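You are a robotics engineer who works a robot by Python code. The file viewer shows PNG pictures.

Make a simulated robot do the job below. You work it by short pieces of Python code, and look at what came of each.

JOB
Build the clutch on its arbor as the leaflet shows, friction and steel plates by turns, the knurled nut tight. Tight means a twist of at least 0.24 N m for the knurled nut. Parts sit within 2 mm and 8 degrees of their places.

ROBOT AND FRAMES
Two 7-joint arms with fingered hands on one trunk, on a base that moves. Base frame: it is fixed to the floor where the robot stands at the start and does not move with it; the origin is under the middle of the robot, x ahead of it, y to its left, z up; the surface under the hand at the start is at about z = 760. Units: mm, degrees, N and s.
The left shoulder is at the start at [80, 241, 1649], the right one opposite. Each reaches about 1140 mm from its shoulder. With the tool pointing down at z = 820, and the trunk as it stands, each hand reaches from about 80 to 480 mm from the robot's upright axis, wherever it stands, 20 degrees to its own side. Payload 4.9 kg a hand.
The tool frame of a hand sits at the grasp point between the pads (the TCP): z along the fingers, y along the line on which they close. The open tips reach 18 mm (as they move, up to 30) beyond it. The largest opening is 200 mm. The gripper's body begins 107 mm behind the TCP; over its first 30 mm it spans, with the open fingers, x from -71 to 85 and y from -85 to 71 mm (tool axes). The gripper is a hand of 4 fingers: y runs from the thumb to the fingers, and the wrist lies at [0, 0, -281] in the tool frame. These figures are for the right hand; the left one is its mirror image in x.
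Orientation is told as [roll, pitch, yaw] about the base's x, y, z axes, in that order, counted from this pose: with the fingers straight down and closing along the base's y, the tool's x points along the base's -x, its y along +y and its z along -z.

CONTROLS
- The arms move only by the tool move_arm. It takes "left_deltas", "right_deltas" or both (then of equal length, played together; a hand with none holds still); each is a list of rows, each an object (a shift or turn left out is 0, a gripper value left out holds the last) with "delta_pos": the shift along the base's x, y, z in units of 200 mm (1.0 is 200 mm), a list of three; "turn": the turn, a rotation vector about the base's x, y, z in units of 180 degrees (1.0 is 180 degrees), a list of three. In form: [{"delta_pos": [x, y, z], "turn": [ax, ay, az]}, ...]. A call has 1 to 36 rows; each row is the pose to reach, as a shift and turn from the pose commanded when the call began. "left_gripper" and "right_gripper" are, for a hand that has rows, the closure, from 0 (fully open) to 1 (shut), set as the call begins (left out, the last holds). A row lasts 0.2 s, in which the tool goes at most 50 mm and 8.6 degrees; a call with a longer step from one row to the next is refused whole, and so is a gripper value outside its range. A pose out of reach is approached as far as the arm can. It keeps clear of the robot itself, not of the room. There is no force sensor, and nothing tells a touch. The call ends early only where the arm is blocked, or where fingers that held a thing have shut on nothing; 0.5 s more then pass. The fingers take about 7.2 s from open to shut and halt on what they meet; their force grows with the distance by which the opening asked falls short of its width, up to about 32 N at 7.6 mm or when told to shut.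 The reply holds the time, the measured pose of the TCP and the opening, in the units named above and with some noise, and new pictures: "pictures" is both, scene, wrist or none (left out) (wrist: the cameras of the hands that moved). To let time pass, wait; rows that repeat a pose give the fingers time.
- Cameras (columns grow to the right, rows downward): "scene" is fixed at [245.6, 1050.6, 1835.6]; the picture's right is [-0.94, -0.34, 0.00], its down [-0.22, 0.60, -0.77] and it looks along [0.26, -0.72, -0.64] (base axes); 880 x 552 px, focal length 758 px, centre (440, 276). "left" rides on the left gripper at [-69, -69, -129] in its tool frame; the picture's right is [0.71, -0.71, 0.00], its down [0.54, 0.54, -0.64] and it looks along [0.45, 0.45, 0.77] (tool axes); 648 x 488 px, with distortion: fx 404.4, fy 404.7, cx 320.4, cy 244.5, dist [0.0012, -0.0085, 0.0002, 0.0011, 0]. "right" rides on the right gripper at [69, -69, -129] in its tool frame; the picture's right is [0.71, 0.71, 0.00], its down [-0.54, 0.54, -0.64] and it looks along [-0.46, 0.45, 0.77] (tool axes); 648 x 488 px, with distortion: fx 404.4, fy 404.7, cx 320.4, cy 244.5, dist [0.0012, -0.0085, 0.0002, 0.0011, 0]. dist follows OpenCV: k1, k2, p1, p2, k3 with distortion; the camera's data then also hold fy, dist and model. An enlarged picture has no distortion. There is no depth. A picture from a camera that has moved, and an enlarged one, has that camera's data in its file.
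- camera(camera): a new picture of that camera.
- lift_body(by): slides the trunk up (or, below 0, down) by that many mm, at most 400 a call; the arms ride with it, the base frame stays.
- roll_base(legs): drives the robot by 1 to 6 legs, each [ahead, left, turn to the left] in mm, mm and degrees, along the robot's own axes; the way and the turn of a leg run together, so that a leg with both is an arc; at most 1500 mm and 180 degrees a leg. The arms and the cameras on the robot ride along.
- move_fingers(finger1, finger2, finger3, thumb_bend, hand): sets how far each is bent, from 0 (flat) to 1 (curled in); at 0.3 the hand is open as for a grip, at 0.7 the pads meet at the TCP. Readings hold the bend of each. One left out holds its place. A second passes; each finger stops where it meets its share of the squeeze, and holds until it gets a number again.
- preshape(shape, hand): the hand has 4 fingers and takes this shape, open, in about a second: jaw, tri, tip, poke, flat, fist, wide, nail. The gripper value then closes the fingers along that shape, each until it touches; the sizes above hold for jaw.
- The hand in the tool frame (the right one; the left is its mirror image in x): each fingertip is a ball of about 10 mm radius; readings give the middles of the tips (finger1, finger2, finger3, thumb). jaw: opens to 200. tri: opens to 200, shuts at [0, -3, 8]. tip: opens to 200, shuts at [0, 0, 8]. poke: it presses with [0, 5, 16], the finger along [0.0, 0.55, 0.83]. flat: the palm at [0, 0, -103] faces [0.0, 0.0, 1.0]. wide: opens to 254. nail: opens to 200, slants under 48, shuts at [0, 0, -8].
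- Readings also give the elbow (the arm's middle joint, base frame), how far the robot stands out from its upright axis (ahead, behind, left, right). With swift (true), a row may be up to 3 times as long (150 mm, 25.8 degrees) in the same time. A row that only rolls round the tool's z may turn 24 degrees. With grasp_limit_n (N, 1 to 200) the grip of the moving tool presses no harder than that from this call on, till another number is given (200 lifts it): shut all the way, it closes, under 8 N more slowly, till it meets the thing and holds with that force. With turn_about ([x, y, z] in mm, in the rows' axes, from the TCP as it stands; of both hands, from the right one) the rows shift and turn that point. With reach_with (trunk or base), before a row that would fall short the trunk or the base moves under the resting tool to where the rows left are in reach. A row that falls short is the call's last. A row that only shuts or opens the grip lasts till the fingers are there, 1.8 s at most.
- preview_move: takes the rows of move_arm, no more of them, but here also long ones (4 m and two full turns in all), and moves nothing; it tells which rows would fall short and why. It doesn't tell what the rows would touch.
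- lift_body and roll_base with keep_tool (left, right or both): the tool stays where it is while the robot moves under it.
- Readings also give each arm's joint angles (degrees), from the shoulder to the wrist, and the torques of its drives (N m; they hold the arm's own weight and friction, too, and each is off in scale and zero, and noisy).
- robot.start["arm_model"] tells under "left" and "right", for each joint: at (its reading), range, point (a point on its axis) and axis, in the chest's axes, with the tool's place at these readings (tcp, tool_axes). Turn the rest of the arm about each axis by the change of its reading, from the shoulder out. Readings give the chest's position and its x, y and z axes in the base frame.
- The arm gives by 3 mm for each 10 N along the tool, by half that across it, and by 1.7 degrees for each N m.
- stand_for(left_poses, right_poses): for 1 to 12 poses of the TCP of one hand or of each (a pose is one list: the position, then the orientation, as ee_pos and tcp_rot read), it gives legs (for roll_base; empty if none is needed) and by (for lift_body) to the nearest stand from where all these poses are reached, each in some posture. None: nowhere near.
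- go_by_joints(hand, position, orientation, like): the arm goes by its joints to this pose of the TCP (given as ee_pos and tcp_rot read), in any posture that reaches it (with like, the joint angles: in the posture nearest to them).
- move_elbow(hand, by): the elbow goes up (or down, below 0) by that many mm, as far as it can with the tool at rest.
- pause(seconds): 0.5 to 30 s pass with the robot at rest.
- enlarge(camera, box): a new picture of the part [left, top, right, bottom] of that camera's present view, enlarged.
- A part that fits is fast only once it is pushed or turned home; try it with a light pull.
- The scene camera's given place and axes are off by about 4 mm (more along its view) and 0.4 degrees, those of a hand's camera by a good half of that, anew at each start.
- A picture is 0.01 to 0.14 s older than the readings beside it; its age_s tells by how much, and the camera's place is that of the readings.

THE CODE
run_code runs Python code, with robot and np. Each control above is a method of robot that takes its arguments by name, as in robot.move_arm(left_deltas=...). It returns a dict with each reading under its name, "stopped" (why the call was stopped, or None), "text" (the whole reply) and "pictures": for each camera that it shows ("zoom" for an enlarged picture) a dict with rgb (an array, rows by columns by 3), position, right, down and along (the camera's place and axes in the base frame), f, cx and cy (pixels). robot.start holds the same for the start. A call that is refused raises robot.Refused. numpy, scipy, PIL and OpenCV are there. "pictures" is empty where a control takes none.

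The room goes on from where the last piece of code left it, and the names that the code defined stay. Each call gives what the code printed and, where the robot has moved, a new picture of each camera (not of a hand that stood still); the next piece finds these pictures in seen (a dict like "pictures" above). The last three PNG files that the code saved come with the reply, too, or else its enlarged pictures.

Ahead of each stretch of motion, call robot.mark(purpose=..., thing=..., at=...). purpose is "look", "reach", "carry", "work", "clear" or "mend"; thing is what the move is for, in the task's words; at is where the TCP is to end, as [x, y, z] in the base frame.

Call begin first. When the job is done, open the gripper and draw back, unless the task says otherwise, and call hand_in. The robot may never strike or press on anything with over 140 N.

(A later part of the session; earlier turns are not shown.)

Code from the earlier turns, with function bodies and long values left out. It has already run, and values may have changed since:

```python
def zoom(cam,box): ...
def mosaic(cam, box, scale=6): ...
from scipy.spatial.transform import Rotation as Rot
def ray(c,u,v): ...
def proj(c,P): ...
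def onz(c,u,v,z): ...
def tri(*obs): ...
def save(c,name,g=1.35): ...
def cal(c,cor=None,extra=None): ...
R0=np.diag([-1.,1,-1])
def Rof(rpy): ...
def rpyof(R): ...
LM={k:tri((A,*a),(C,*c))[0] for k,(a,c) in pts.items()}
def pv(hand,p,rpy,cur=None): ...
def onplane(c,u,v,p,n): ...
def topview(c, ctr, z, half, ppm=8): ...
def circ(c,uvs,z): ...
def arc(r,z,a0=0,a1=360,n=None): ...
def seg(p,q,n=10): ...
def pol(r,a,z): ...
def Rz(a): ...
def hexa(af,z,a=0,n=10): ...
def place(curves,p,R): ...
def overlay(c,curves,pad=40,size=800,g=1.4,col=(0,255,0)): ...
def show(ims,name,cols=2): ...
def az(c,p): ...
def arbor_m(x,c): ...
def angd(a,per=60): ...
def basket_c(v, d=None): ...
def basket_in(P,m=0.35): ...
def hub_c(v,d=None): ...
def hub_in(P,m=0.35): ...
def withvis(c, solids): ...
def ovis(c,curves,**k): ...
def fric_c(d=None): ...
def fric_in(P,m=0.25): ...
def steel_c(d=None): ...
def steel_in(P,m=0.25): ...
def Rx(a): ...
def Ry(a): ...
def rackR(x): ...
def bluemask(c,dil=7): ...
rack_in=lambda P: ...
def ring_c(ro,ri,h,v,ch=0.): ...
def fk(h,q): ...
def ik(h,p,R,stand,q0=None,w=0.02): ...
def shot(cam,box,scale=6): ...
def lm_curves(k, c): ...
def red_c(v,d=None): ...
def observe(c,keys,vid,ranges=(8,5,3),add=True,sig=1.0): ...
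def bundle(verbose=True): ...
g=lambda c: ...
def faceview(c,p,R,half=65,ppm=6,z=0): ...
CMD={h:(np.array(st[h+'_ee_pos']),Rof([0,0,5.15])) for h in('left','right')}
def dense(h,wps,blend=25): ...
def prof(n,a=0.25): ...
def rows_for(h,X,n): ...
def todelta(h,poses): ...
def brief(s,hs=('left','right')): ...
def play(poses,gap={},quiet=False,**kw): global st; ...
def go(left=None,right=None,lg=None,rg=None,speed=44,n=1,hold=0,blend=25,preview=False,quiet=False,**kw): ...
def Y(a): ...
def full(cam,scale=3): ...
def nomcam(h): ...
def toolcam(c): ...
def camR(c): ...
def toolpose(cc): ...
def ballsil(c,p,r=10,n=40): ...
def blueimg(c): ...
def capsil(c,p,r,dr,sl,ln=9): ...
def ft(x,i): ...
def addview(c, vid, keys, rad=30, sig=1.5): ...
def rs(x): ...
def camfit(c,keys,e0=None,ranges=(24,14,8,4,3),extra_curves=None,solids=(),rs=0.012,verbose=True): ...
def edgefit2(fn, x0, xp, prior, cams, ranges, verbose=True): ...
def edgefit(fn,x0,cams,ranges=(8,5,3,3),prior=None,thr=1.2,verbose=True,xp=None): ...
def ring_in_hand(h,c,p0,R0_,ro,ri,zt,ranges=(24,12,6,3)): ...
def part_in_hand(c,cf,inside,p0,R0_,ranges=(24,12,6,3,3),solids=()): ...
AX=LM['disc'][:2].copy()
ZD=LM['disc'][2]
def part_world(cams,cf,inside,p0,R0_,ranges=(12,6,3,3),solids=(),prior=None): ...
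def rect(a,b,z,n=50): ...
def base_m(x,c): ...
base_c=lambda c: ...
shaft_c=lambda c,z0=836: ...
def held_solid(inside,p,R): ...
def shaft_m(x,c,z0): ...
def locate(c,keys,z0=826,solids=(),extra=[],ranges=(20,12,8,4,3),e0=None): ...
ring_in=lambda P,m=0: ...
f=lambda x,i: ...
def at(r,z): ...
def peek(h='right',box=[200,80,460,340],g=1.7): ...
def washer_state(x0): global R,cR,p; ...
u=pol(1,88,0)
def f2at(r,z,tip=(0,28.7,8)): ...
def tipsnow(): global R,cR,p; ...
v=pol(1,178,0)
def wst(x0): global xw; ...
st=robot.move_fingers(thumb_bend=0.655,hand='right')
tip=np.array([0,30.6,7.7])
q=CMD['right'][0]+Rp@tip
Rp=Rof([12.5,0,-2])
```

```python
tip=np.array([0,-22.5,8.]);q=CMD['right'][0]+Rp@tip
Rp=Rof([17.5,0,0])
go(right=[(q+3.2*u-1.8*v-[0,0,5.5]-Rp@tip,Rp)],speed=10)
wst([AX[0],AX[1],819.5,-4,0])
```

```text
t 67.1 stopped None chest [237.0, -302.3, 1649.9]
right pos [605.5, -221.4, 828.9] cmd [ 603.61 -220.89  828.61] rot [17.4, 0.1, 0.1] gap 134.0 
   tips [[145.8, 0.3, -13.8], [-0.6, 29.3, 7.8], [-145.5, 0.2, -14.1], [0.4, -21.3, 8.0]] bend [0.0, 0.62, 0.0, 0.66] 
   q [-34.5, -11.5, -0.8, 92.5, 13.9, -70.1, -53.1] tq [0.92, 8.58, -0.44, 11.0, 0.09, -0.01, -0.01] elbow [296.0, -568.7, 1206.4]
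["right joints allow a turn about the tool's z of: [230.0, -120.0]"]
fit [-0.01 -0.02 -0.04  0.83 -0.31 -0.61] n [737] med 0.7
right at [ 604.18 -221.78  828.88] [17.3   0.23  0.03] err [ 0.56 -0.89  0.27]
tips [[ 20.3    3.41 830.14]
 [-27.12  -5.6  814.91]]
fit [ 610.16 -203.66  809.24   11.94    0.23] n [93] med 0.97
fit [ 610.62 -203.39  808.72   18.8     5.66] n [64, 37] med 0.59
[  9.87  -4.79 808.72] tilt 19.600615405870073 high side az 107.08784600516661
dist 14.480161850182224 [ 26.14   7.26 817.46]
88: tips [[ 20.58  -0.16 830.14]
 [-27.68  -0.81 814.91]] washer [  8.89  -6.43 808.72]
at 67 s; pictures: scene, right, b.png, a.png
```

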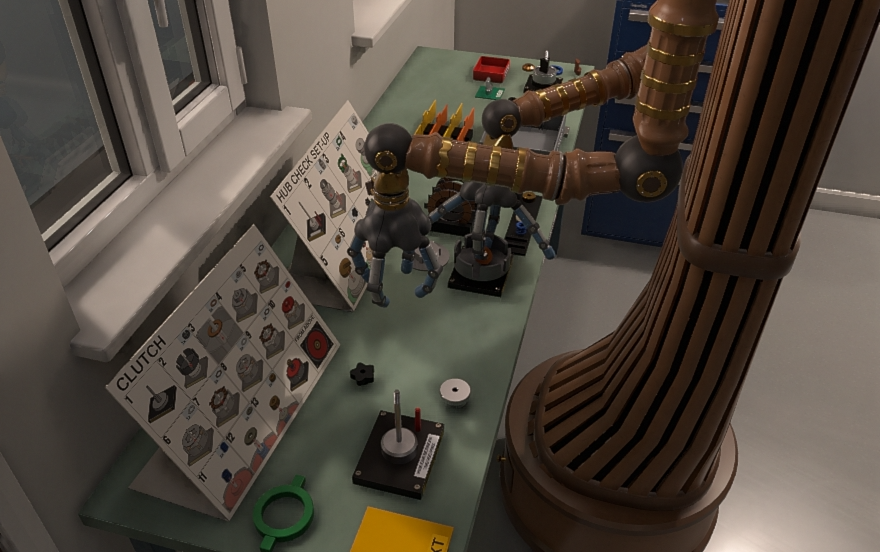

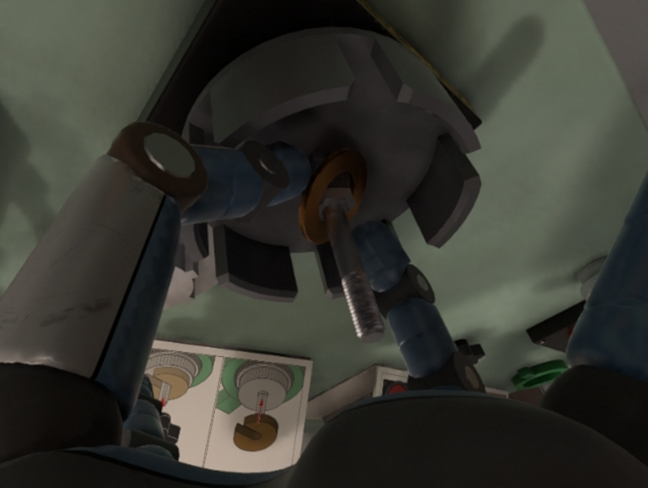

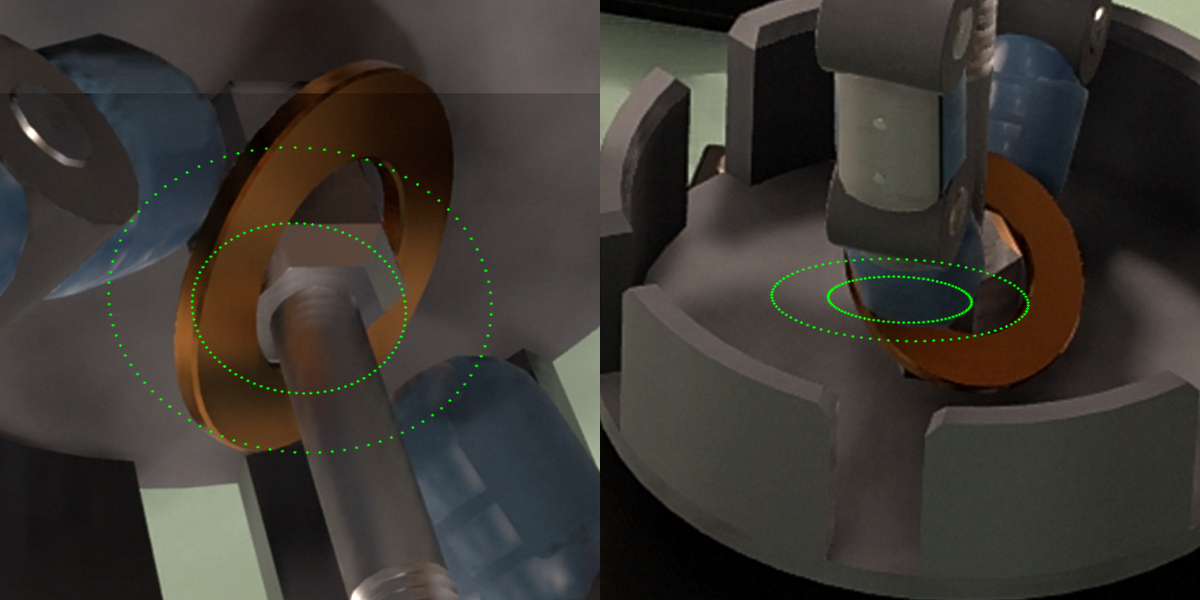

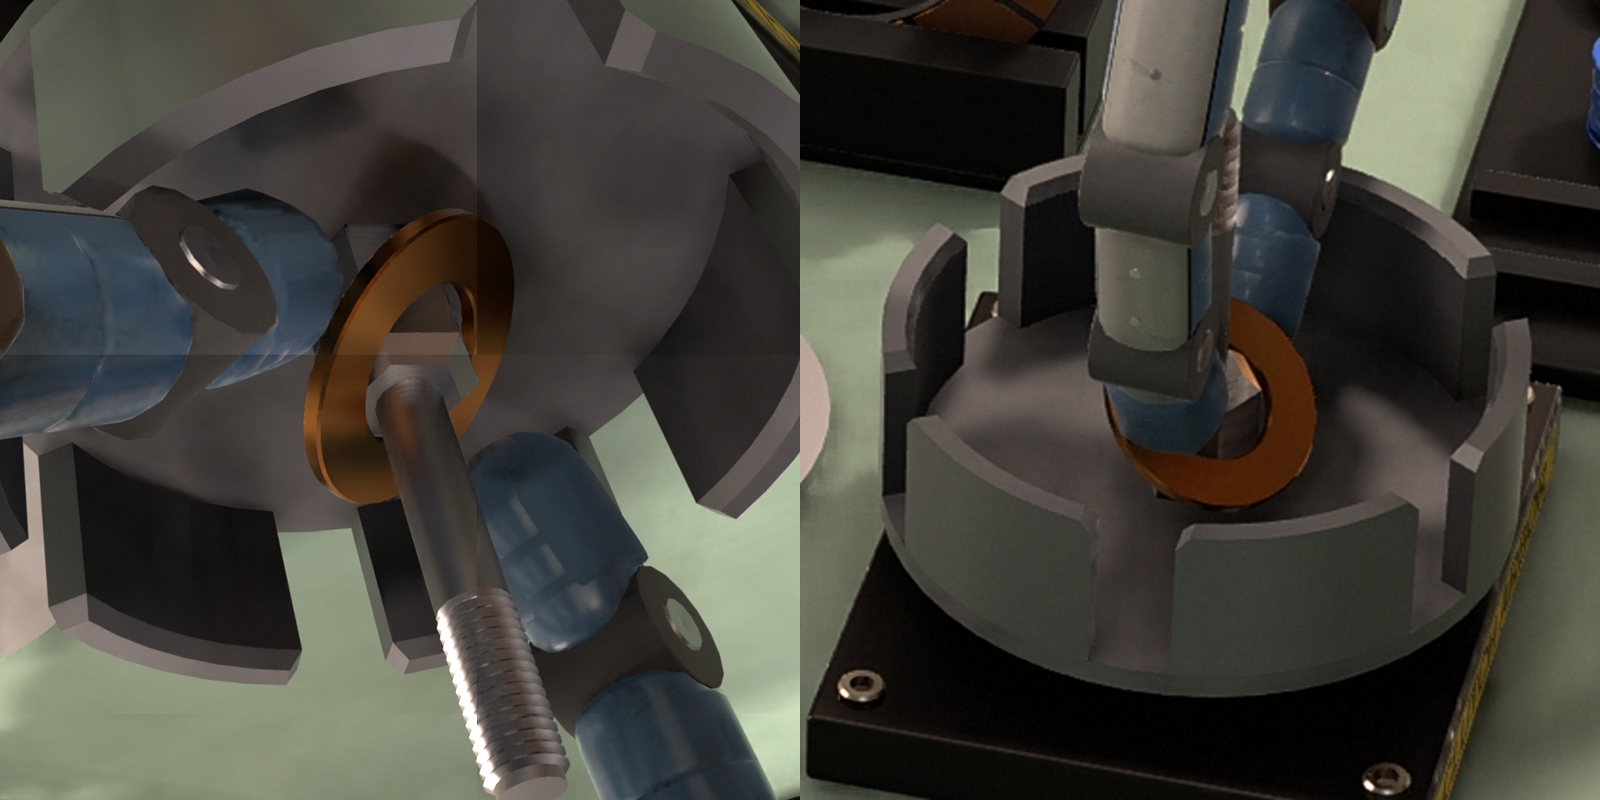

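```python
R8=full('right');A6=shot('scene',[447,220,517,290])
cR,p,R=locate(R8,['bask','s1','s2','s3','s4'],z0=835)
cams=[dict(cR,mask=bluemask(cR,15)),dict(cal(A6),mask=bluemask(A6,5))]
best=None
for a in(-55,-45,-35,-25,-15):
    Rw0=Rot.from_rotvec(np.radians(42)*pol(1,a-90,0)).as_matrix();c0=np.r_[AX,814.4]-pol(3.4,a,0)
    uv1=(np.array([(470,213),(512,260),(497,350),(365,502),(320,430),(370,290)])*260/800+[200,80])*3
    uv2=np.array([(435,299),(515,400),(500,465),(430,507),(350,483)])*420/800
    err=np.mean([abs(np.linalg.norm(onplane(c,*q,c0+1.5*Rw0[:,2],Rw0[:,2])-c0)-22) for c,U in zip(cams,(uv1,uv2)) for q in U]);print(a,err)
    if best is None or err<best[0]: best=(err,c0,Rw0)
_,c0,Rw0=best
ff=lambda x,i:place([arc(r,1.5,0,360,90) for r in(21.8,12.2)],x[:3],Rx(x[3])@Ry(x[4])@Rw0)
x=edgefit(ff,[*c0,0,0],cams,ranges=(14,8,5,3));RW=Rx(x[3])@Ry(x[4])@Rw0;W0=x[:3];n=RW[:,2]
print(W0-[*AX,0],'tilt',np.degrees(np.arccos(n[2])),'high side az',np.degrees(np.arctan2(-n[1],-n[0])))
show([overlay(c,ff(x,0),size=600,pad=80,g=1.7) for c in cams],'a.png')
```

```text
fit [-0.01 -0.02 -0.04  0.82 -0.3  -0.56] n [760] med 0.75
right at [ 604.17 -221.78  828.92] [17.3   0.23  0.02] err [ 0.56 -0.89  0.31]
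-55 4.603797472593368
-45 2.453264529405749
-35 1.3851363269392287
-25 1.2595824807227687
-15 1.9703823932005435
fit [ 601.88 -211.24  813.93   -2.85    6.52] n [152, 137] med 0.51
[ -2.01   0.81 813.93] tilt 37.61795595824817 high side az -31.906689730491085
at 67 s; pictures: a.png
```

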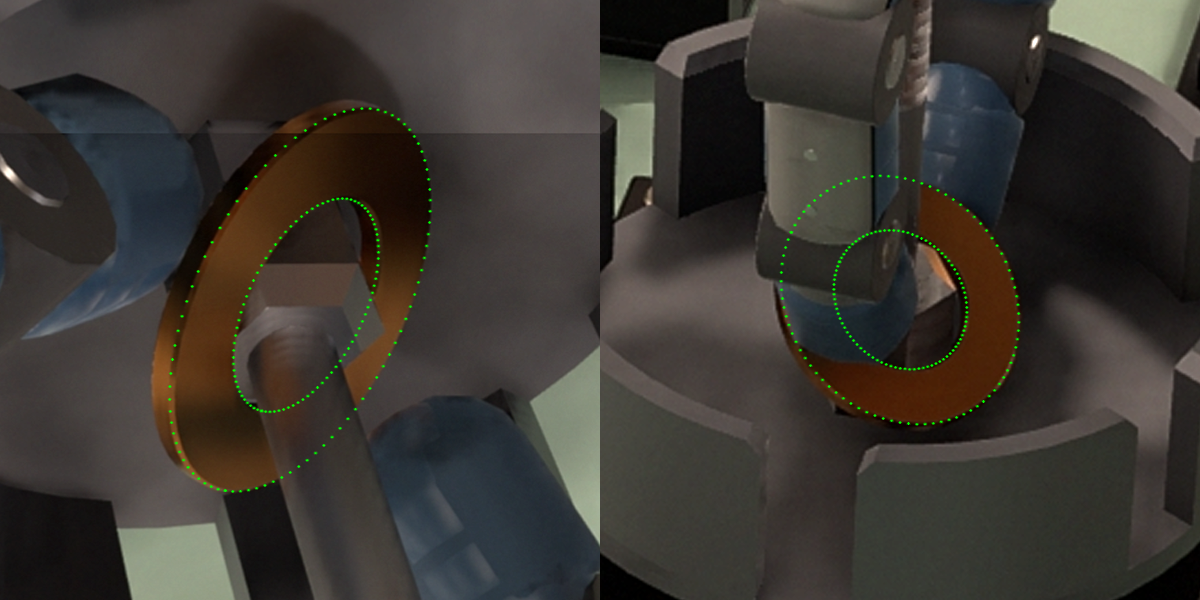

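```python
tip=np.array([0,29.5,7.8]);q=CMD['right'][0]+Rp@tip
R1_=Rof([9,0,0]);u2=pol(1,-28,0)
def at2(r,z): return np.r_[AX,z+8]+r*u2
go(right=[(q-4*u+[0,0,1]-R1_@tip,R1_),(q-3*u+[0,0,13]-Y(0)@tip,Y(0)),(at2(-1,846),Y(62))],speed=36,blend=6,quiet=True)
st=robot.move_fingers(thumb_bend=0.662,finger2=0.662,hand='right');brief(st,['right'])
def wst2(c0,Rw0,a=-28):
    global cR,p,R,W0,RW
    R8=full('right');A6=shot('scene',[447,220,517,290])
    cR,p,R=locate(R8,['bask','s1','s2','s3','s4'],z0=835)
    cams=[dict(cR,mask=bluemask(cR,15)),dict(cal(A6),mask=bluemask(A6,5))]
    ff=lambda x,i:place([arc(r,1.5,0,360,90) for r in(21.8,12.2)],x[:3],Rx(x[3])@Ry(x[4])@Rw0)
    x=edgefit(ff,[*c0,0,0],cams,ranges=(20,14,8,5,3));RW=Rx(x[3])@Ry(x[4])@Rw0;W0=x[:3];n=RW[:,2]
    print('washer',(W0-[*AX,0])@Rz(a),'tilt',np.degrees(np.arccos(n[2])),'high side az',np.degrees(np.arctan2(-n[1],-n[0])))
    print('tips',(np.array(st['right_fingertips'])@R.T+p-[*AX,0])[[1,3]]@Rz(a))
    show([overlay(c,ff(x,0),size=800,pad=pd,g=1.7) for c,pd in zip(cams,(200,130))],'a.png')
wst2(W0,RW)
```

```text
t 71.8 stopped None chest [237.4, -301.9, 1649.9]
right pos [603.9, -212.7, 854.3] cmd [ 603.   -211.58  854.  ] rot [0.1, 0.0, 61.8] gap 133.9 
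   tips [[145.8, 0.3, -13.8], [-0.3, 23.8, 7.8], [-145.5, 0.2, -14.1], [-0.2, -19.1, 8.0]] bend [0.0, 0.64, 0.0, 0.66] 
   q [-40.6, -4.3, -4.3, 91.0, -0.2, -86.7, -101.8] tq [0.25, 14.39, -0.43, 12.41, -0.22, 0.06, -0.07] elbow [340.7, -529.9, 1199.7]
fit [ 0.    0.   -0.03 -0.28  0.45 -0.48] n [761] med 0.57
right at [ 603.21 -212.78  854.08] [ 0.06  0.1  61.83] err [ 0.21 -1.19  0.08]
fit [ 601.91 -211.04  813.96   -0.94    0.49] n [116, 157] med 0.58
washer [ -2.22  -0.04 813.96] tilt 37.71233201476633 high side az -33.27662208093365
tips [[-24.07  -0.6  846.3 ]
 [ 18.83  -0.83 846.06]]
at 72 s; pictures: scene, right, a.png
```

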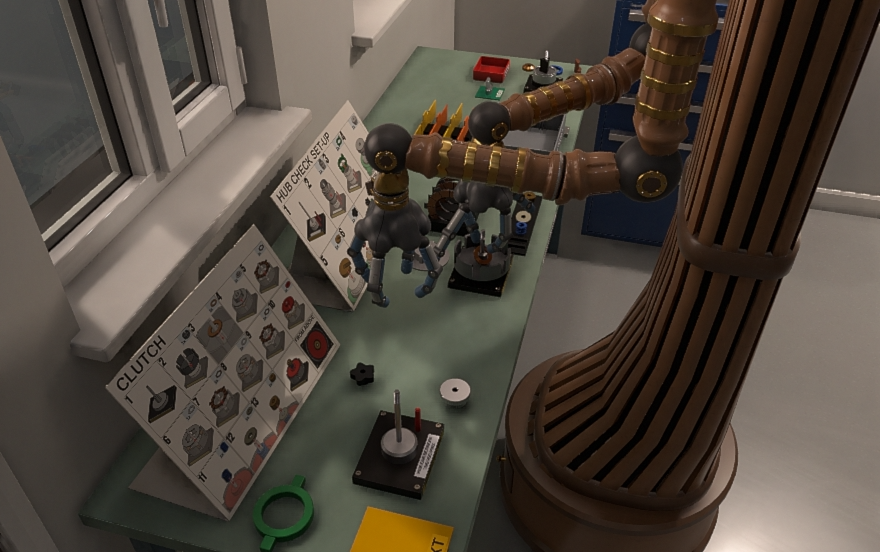

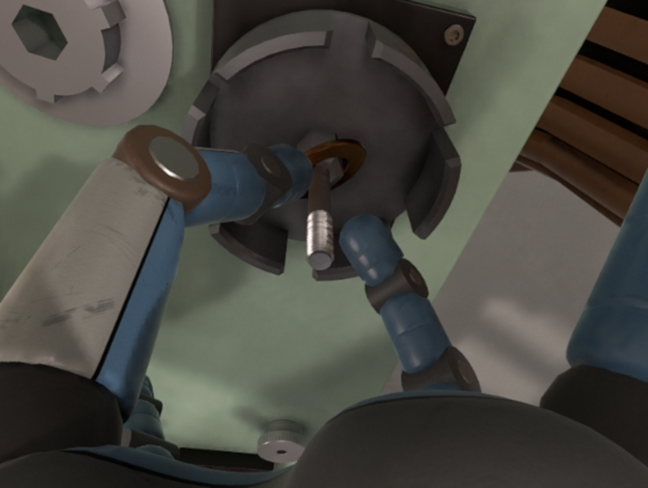

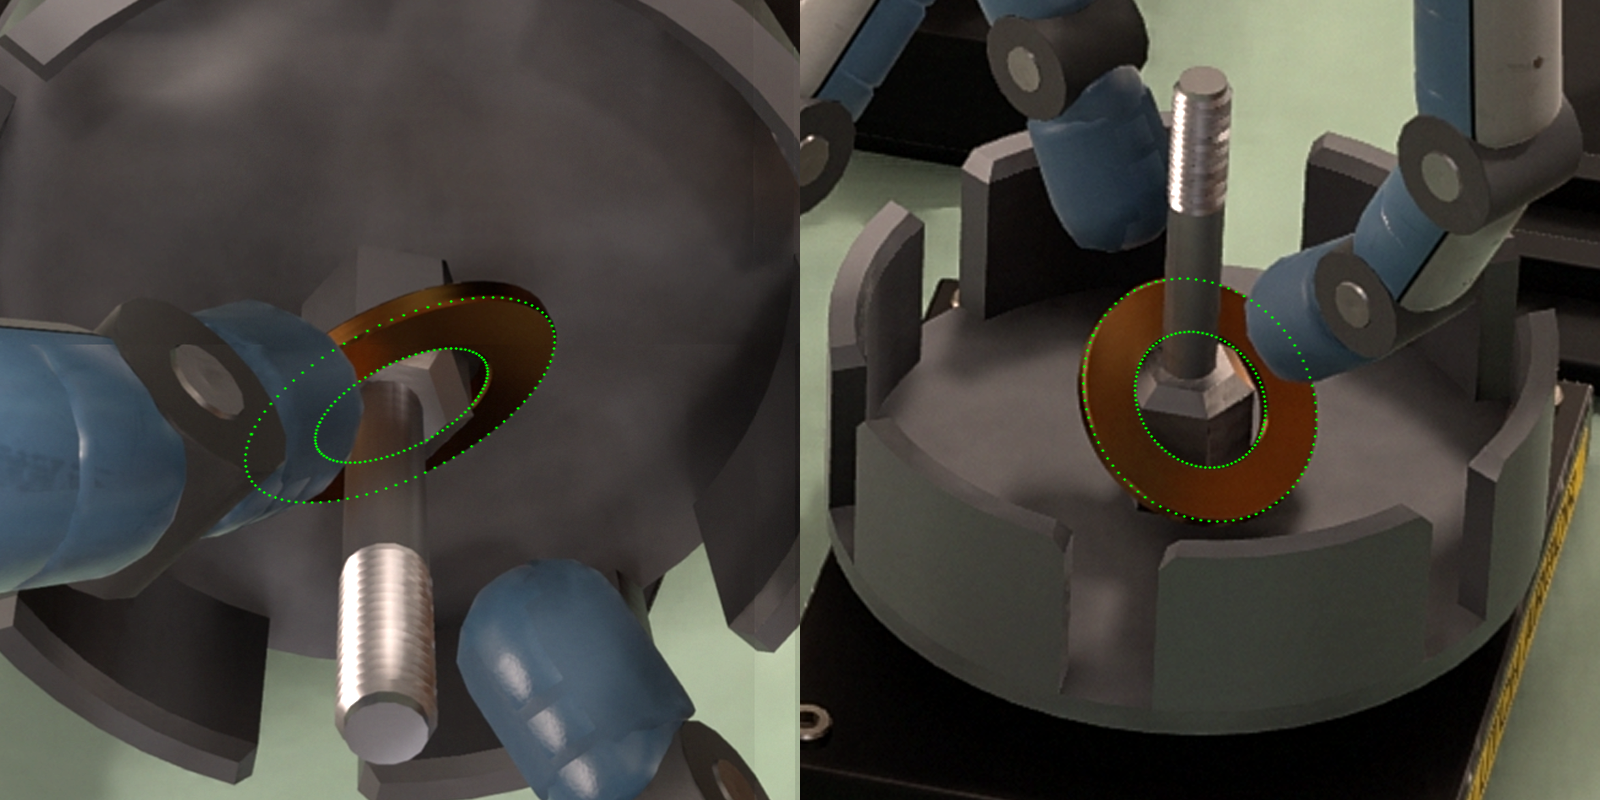

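```python
go(right=[(at2(-4.5,841),Y(62)),(at2(-4.5,838),Y(62)),(at2(-2.3,833),Y(62)),(at2(0,830),Y(62))],speed=3,blend=1)
_=peek()
```

```text
t 73.9 stopped None chest [237.6, -301.9, 1649.9]
right pos [604.8, -211.3, 837.1] cmd [ 603.88 -212.05  838.  ] rot [0.1, 0.0, 61.8] gap 133.9 
   tips [[145.8, 0.3, -13.8], [-0.6, 20.4, 8.6], [-145.5, 0.2, -14.1], [-0.2, -19.1, 8.0]] bend [0.0, 0.66, 0.0, 0.66] 
   q [-40.5, -3.7, -4.4, 88.3, -0.2, -84.4, -101.8] tq [0.6, 14.12, -0.44, 12.89, -0.08, 0.05, -0.02] elbow [341.8, -522.8, 1199.7]
["right joints allow a turn about the tool's z of: [270.0, -70.0]"]
at 74 s; pictures: scene, right, a.png
```

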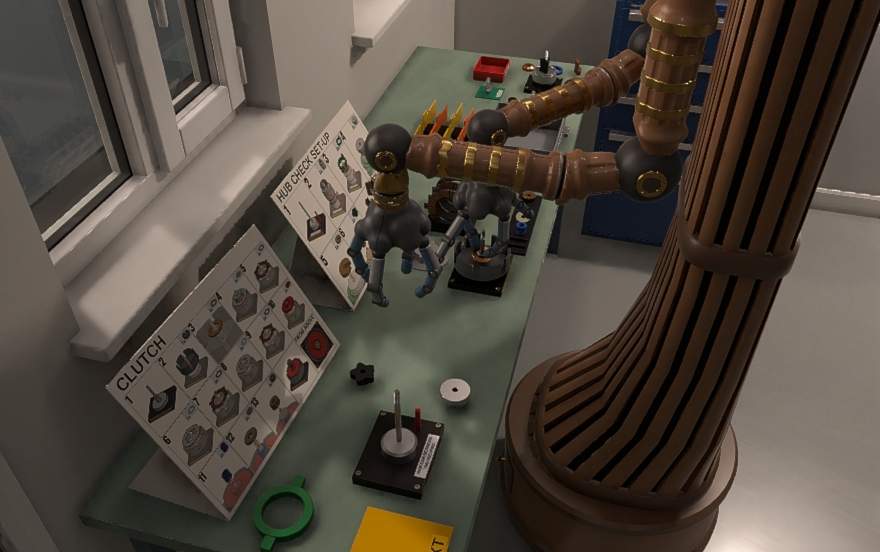

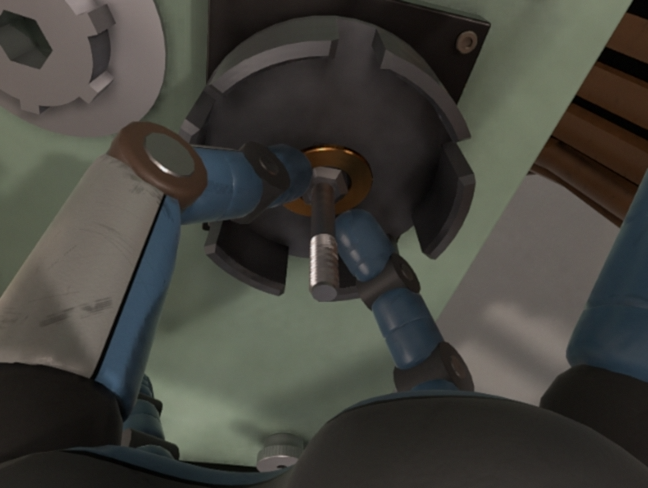

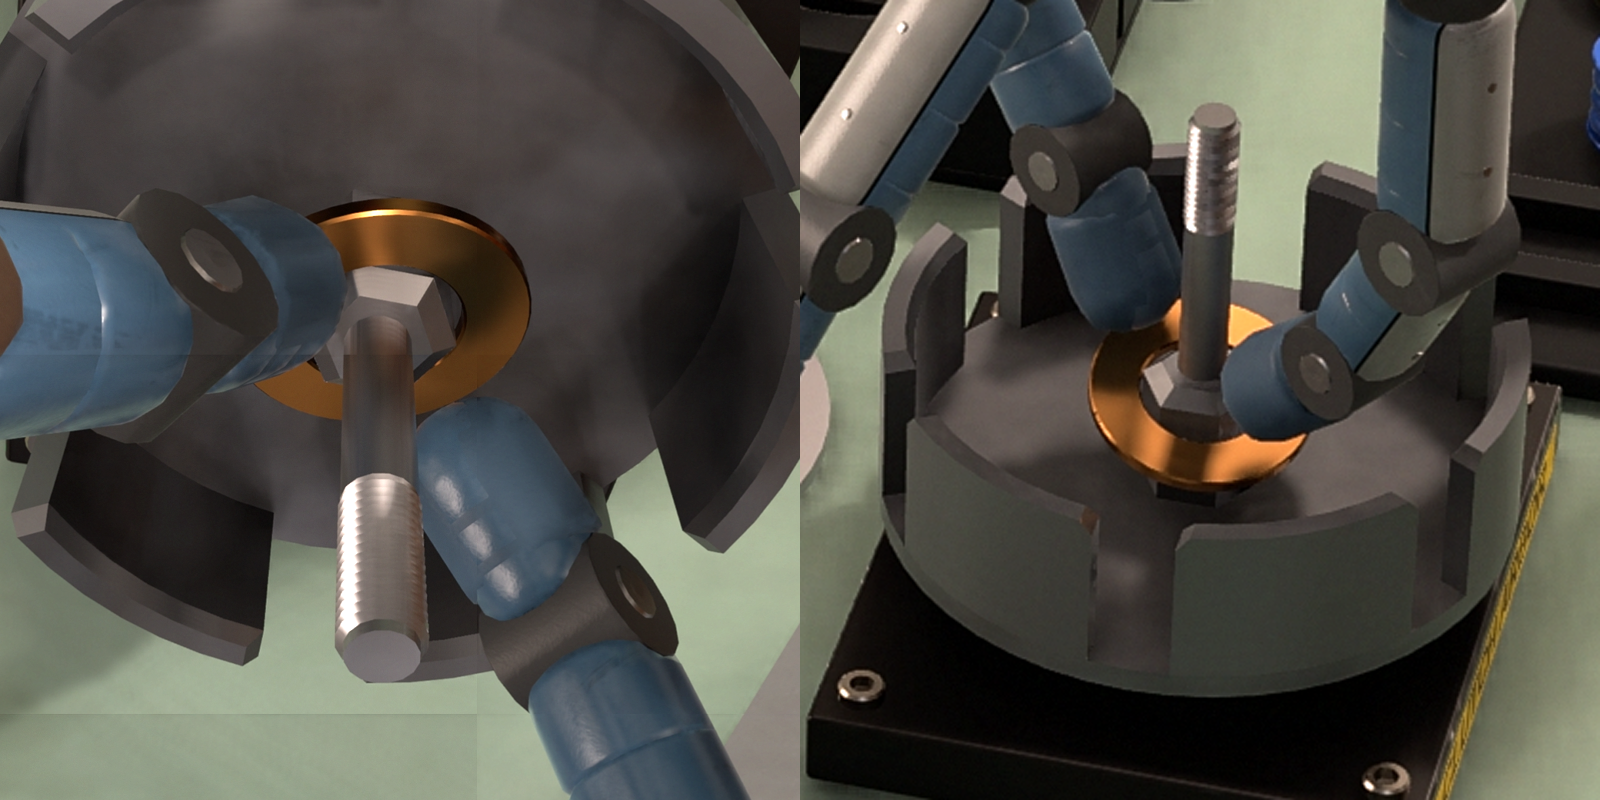

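```python
wst2(np.r_[AX,815.5],Rot.from_rotvec(np.radians(14)*pol(1,-50-90,0)).as_matrix())
go(right=[(at2(0.3,826),Y(62))],speed=2,hold=1)
_=peek()
```

```text
fit [-0.01  0.01 -0.03  0.3   0.05 -1.31] n [788] med 0.56
right at [ 604.27 -211.7   838.26] [ 0.09  0.04 61.8 ] err [0.38 0.35 0.26]
fit [ 603.77 -212.34  813.9    -2.25   -0.18] n [106, 125] med 0.5
washer [  0.03  -0.31 813.9 ] tilt 15.889513888673147 high side az -54.6218225437962
tips [[-20.24   1.16 829.69]
 [ 19.26   0.62 830.23]]
t 75.0 stopped None chest [237.4, -301.9, 1649.9]
right pos [605.2, -212.5, 834.4] cmd [ 604.15 -212.19  834.  ] rot [0.1, 0.0, 61.8] gap 134.0 
   tips [[145.8, 0.3, -13.8], [0.0, 19.5, 7.7], [-145.5, 0.2, -14.1], [-0.4, -19.8, 9.2]] bend [0.0, 0.66, 0.0, 0.66] 
   q [-40.4, -3.6, -4.4, 87.5, -0.2, -83.9, -101.9] tq [0.88, 15.08, -0.17, 12.02, -0.14, 0.07, -0.09] elbow [340.9, -525.3, 1198.9]
["right joints allow a turn about the tool's z of: [270.0, -70.0]"]
at 75 s; pictures: scene, right, a.png
```

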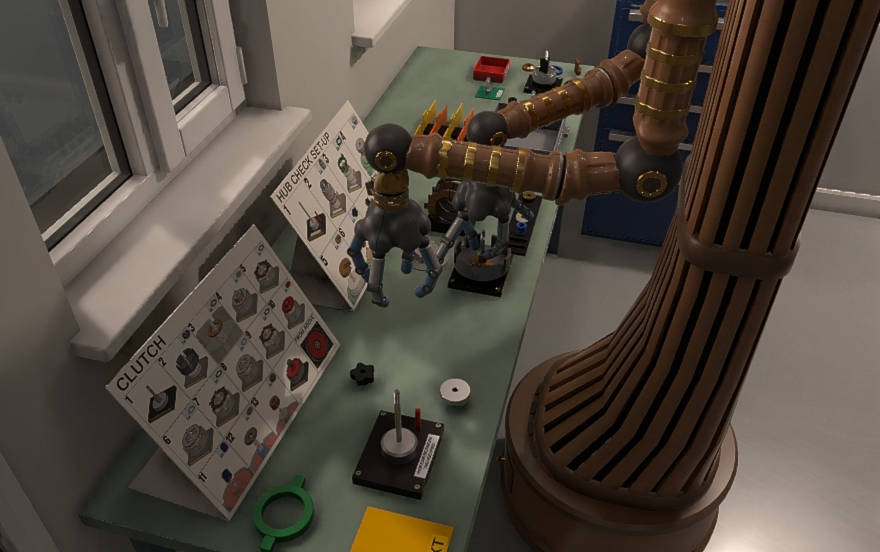

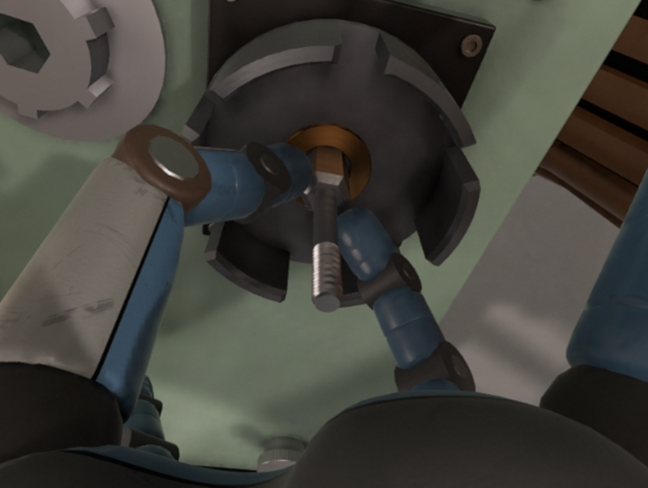

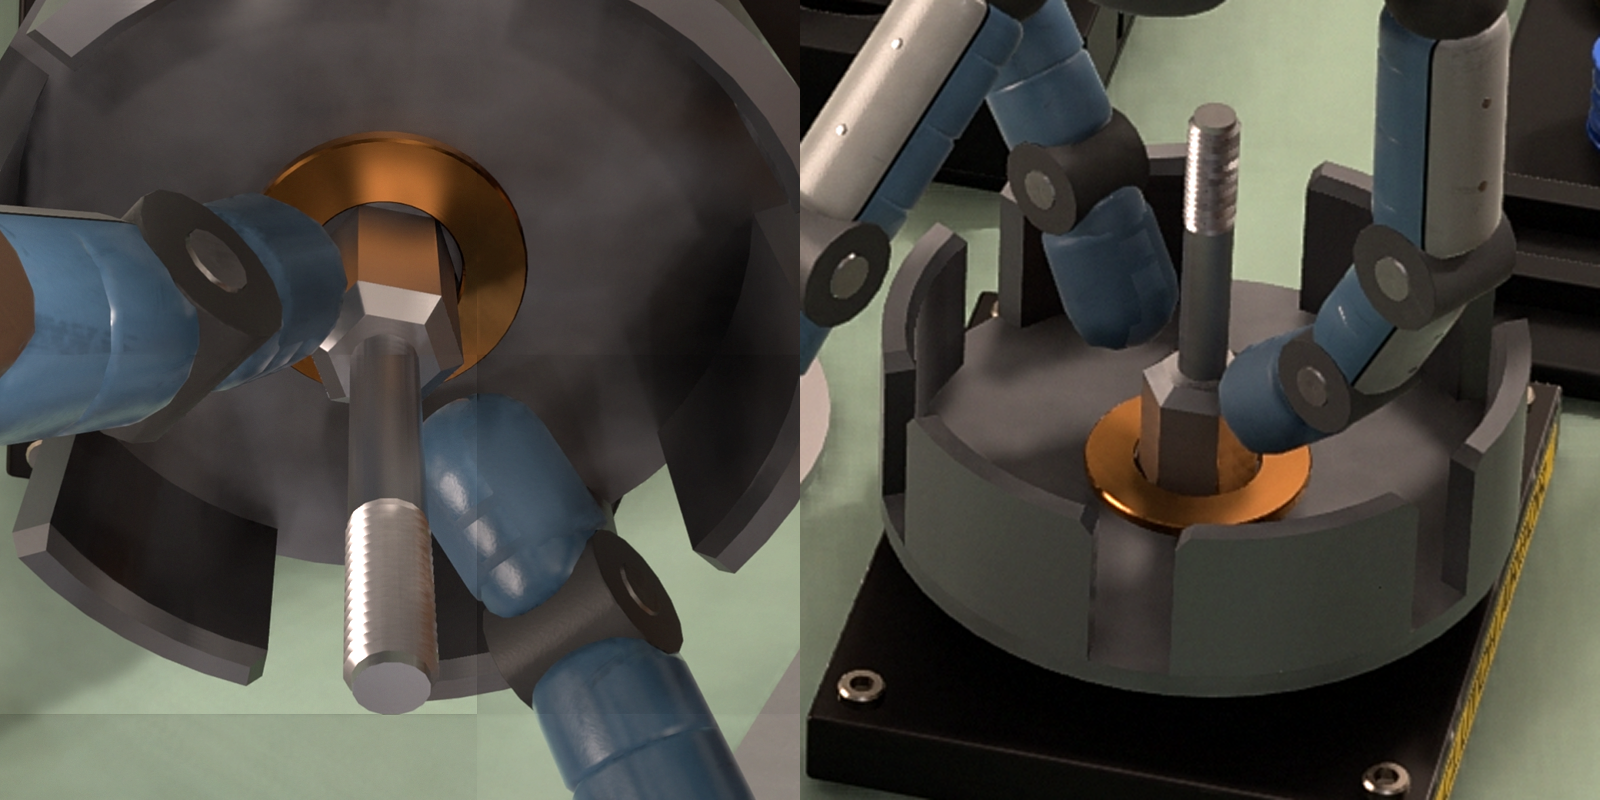

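```python
robot.mark(purpose='clear',thing='thrust washer',at=[640,-530,960])
go(right=[((*AX,915),Y(62)),((610,-330,950),Y(40))],quiet=True)
robot.mark(purpose='reach',thing='hub',at=[*LM['hub'][:2],787.5])
H0=LM['hub'][:2].copy()
lw=[((735,-190,930),Y(28)),((*H0,880),Y(28)),((*H0,815),Y(28))];rw=[((640,-540,960),Y(5))]
go(left=lw,right=rw,preview=True)
go(left=lw,right=rw,lg=76,rg=18,hold=1,speed=40)
L7=full('left');cL,p,R=locate(L7,['hub','bask','s1','s4'])
t=toolcam(L7);show([overlay(cL,place(lm_curves('hub',cL)[0],LM['hub'],0),size=1000,pad=400)],'a.png',1)
```

```text
11 rows every row is in reach
left fingertips at the last pose, as now bent (base frame): [[783.0, -202.0, 806.0], [716.0, -183.0, 806.0], [696.0, -249.0, 806.0], [763.0, -270.0, 806.0]]
right fingertips at the last pose, as now bent (base frame): [[495.0, -552.0, 973.0], [639.0, -520.0, 952.0], [786.0, -527.0, 974.0], [642.0, -560.0, 951.0]]
t 80.4 stopped None chest [237.3, -304.4, 1650.7]
left pos [739.1, -227.5, 815.3] cmd [ 739.77 -225.22  815.  ] rot [0.0, 0.0, 27.8] gap 75.3 
   tips [[-46.9, -0.1, 7.7], [0.1, 48.2, 8.5], [47.6, 0.2, 7.0], [-0.2, -47.0, 7.7]] bend [0.55, 0.55, 0.55, 0.55] 
   q [-21.6, 4.5, -4.9, 75.8, 0.4, -80.2, 139.1] tq [0.34, 21.57, -0.41, 11.32, 0.25, 0.13, 0.08] elbow [366.3, -82.1, 1208.5]
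right pos [640.9, -538.8, 958.9] cmd [ 640. -540.  960.] rot [0.2, 0.0, 5.0] gap 17.5 
   tips [[145.8, 0.3, -13.8], [-0.1, 19.5, 7.5], [-145.5, 0.2, -14.1], [0.5, -18.4, 9.1]] bend [0.0, 0.66, 0.0, 0.66] 
   q [-20.7, -21.1, 18.5, 118.9, 6.7, -98.6, -85.5] tq [0.62, 3.54, 1.06, 13.14, -0.11, -0.06, 0.04] elbow [230.8, -603.3, 1217.4]
["left joints allow a turn about the tool's z of: [310.0, -30.0]", "right joints allow a turn about the tool's z of: [170.0, -150.0]"]
fit [ 0.   -0.02  0.04 -0.77  2.41 -0.19] n [854] med 0.45
left at [ 738.08 -227.07  814.85] [-0.05 -0.01 27.79] err [-1.69 -1.85 -0.15]
at 80 s; pictures: scene, right, left, a.png
```

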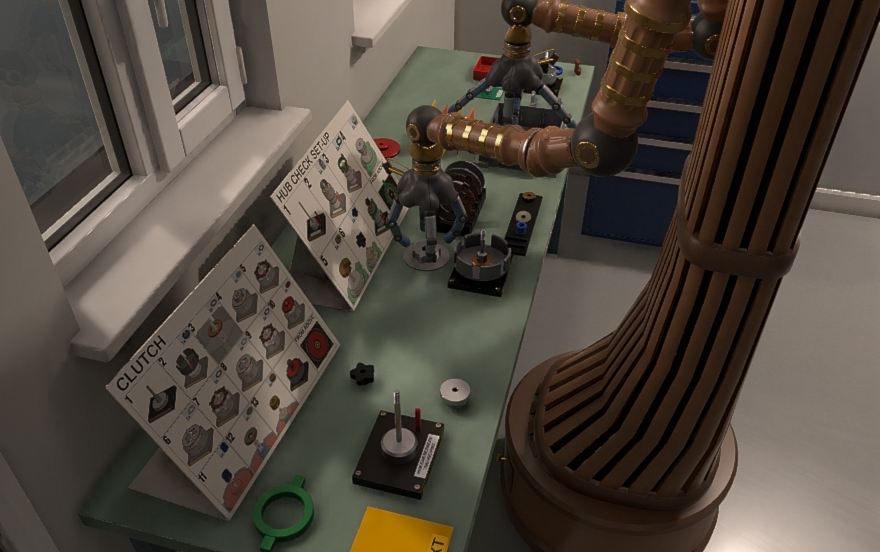

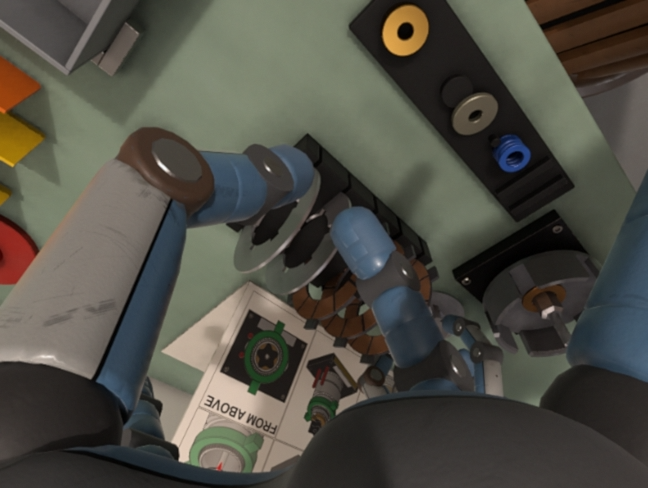

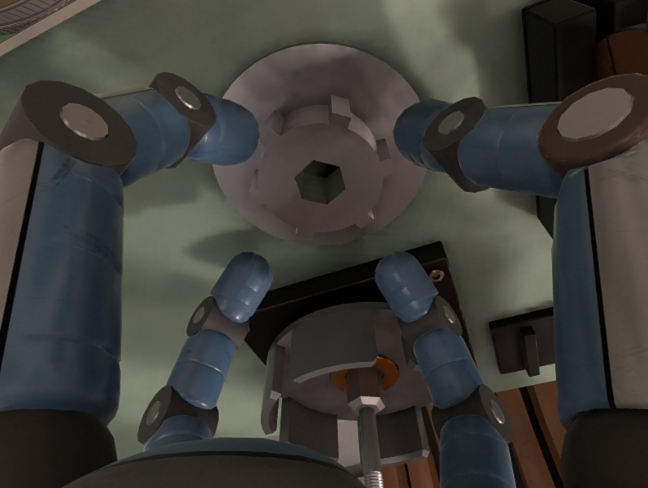

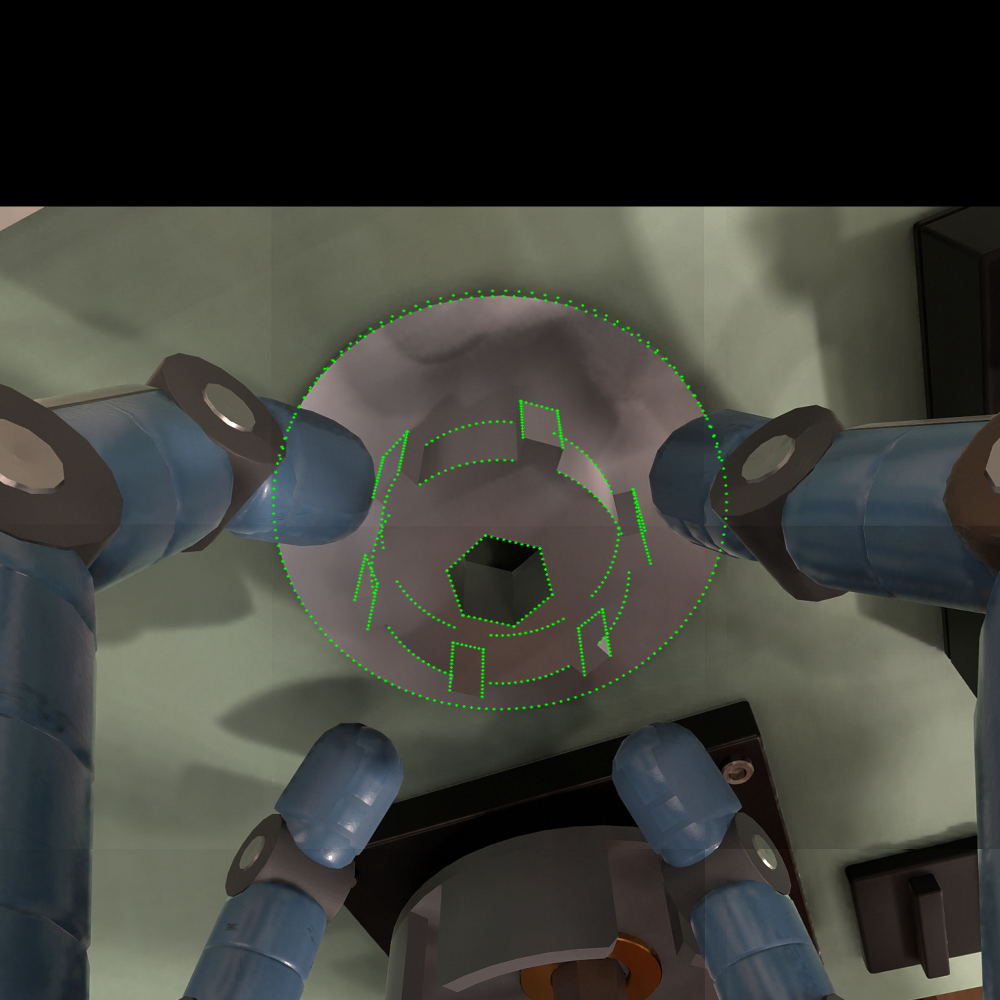

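```python
go(left=[((*(H0+[1.5,1.6]),803),Y(28.2)),((*(H0+[1.5,1.6]),787.3),Y(28.2))],speed=10,blend=4,quiet=True)
go(left=[CMD['left']],lg=30,hold=2,grasp_limit_n=30)
L7=full('left');ph,Rh,im=part_in_hand(L7,hub_c,hub_in,[0,0,26.5],R0@Rz(-30));show([im],'a.png',1)
```

```text
t 83.2 stopped None chest [237.6, -304.6, 1650.7]
left pos [740.6, -227.0, 786.9] cmd [ 741.27 -223.62  787.3 ] rot [0.0, 0.0, 27.8] gap 53.1 
   tips [[-38.8, 0.3, 8.4], [-0.7, 35.3, 7.3], [38.8, -0.1, 7.8], [-0.3, -33.6, 7.4]] bend [0.59, 0.6, 0.58, 0.6] 
   q [-21.6, 5.8, -4.9, 70.1, 0.5, -75.7, 139.0] tq [-0.95, 20.63, -0.78, 11.36, 0.06, -0.19, 0.15] elbow [375.6, -81.6, 1209.1]
["left joints allow a turn about the tool's z of: [310.0, -30.0]"]
in hand [-0.52  0.49 25.79] rpy [  0.17   0.2  -30.1 ]
at 83 s; pictures: scene, left, a.png
```

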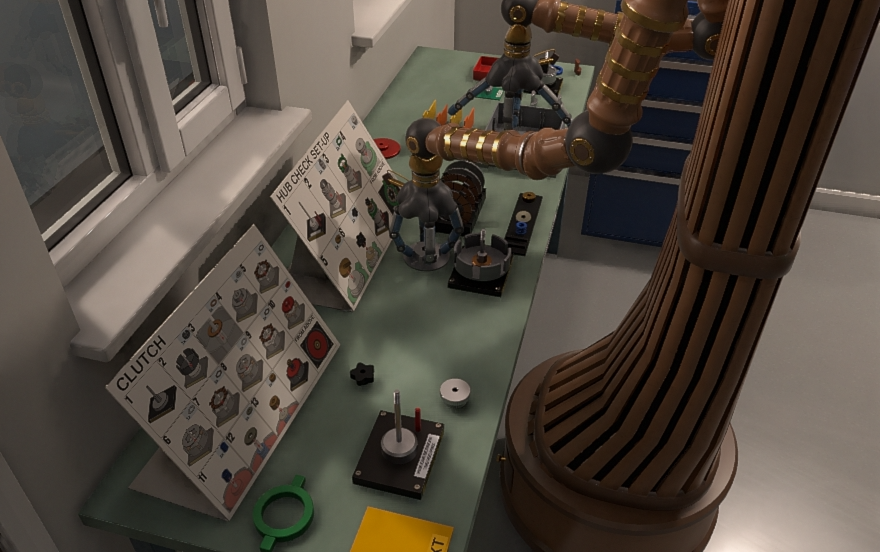

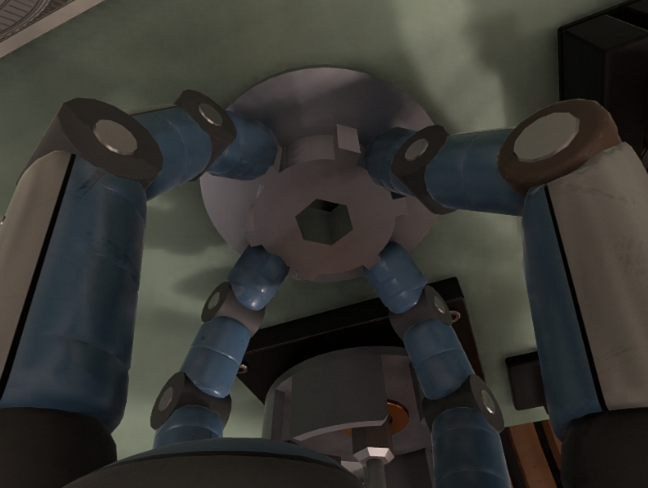

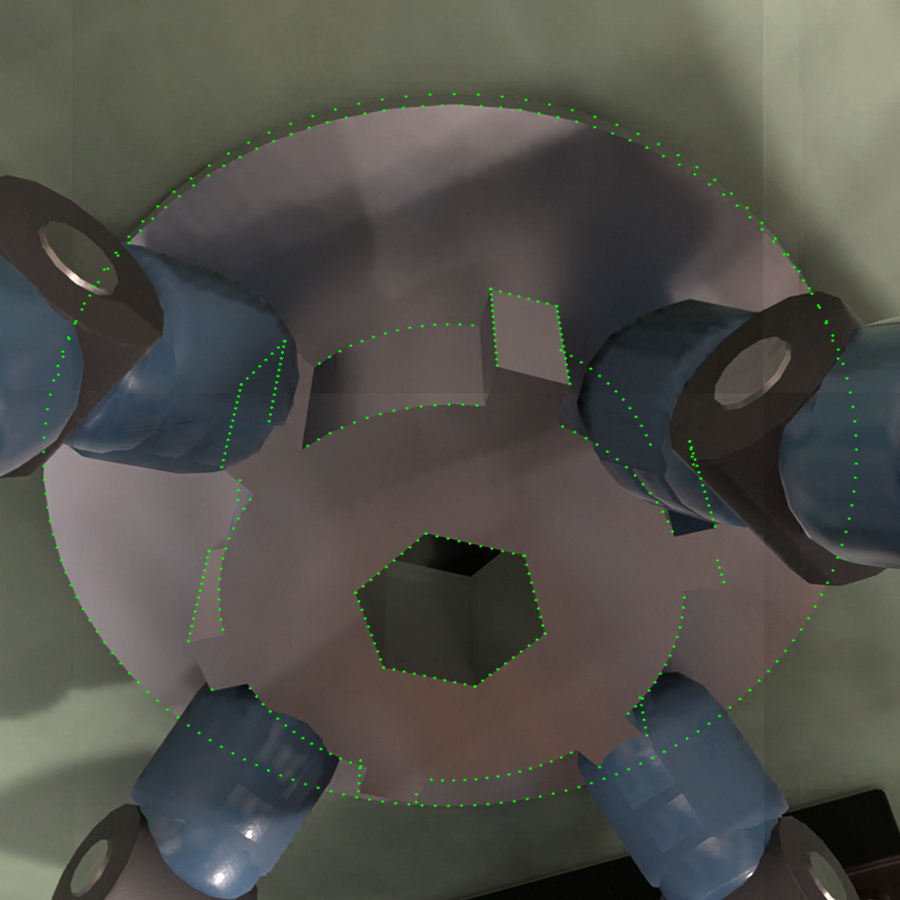

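```python
robot.mark(purpose='carry',thing='hub',at=[*AX,836])
go(left=[((*(H0+[1.5,1.6]),880),Y(28.2)),((700,-221,930),Y(31)),((*AX,930),Y(35.3)),((*AX,916),Y(35.3))],speed=32,blend=16,quiet=True)
L7=full('left');ph,Rh,im=part_in_hand(L7,hub_c,hub_in,ph,Rh)
assert np.linalg.norm(ph-[0,0,26])<2 and np.linalg.norm(np.array(st['left_ee_pos'])[:2]-AX)<4
go(left=[((*AX,853),Y(35.3))],speed=22,hold=1)
def held_world(h,cf,inside,pi,Ri,keys,z0=850,solids=(),extra=[],box=[440,205,525,295]):
    c=full(h);a=shot('scene',box);pi,Ri,im=part_in_hand(c,cf,inside,pi,Ri);p,R=CMD[h]
    cc,p,R=locate(c,keys,z0=z0,solids=[held_solid(inside,p+R@pi,R@Ri)]+list(solids),extra=extra);print('by hand cam',p+R@pi-[*AX,0])
    pw_,Rw_,ims=part_world([cc,cal(a)],cf,inside,p+R@pi,R@Ri,solids=[(basket_in,(*AX,ZD),5)]+list(solids))
    part_world([cal(a)],cf,inside,pw_,Rw_,solids=[(basket_in,(*AX,ZD),5)]+list(solids),prior=[5,5,.02,.02,.02,5],ranges=(6,4,3,3))
    show(ims,'a.png');return pi,Ri,pw_,Rw_
ph,Rh,pW,RWo=held_world('left',hub_c,hub_in,ph,Rh,['bask','s4'],z0=858)
```

```text
in hand [-0.45  0.62 25.93] rpy [  0.13   0.19 -30.03]
t 87.1 stopped None chest [236.9, -303.5, 1648.8]
left pos [602.9, -213.4, 852.4] cmd [ 603.88 -212.05  853.  ] rot [0.0, 0.2, 35.3] gap 52.8 
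   tips [[-38.8, 0.5, 7.3], [-0.7, 35.3, 7.3], [38.8, -0.1, 7.8], [-0.3, -33.6, 7.4]] bend [0.59, 0.6, 0.58, 0.6] 
   q [-25.7, -13.2, -4.7, 99.0, -0.9, -85.8, 150.5] tq [-0.33, 12.07, -1.37, 15.04, 0.21, 0.26, 0.06] elbow [233.9, -36.6, 1204.6]
["left joints allow a turn about the tool's z of: [350.0, -20.0]"]
in hand [-0.43  0.59 25.93] rpy [  0.17   0.18 -30.06]
fit [-0.02 -0.   -0.   -1.57  0.88  0.2 ] n [504] med 0.7
left at [ 602.42 -213.32  851.3 ] [-0.1   0.17 35.37] err [-1.46 -1.27 -1.7 ]
by hand cam [ -1.49  -0.62 825.36]
world [ 602.33 -212.68  825.25] off axis [-1.56 -0.63] tilt [0.28 0.04] yaw 5.33
world [ 602.11 -212.66  825.25] off axis [-1.77 -0.6 ] tilt [0.27 0.05] yaw 5.34
at 87 s; pictures: scene, left, a.png
```

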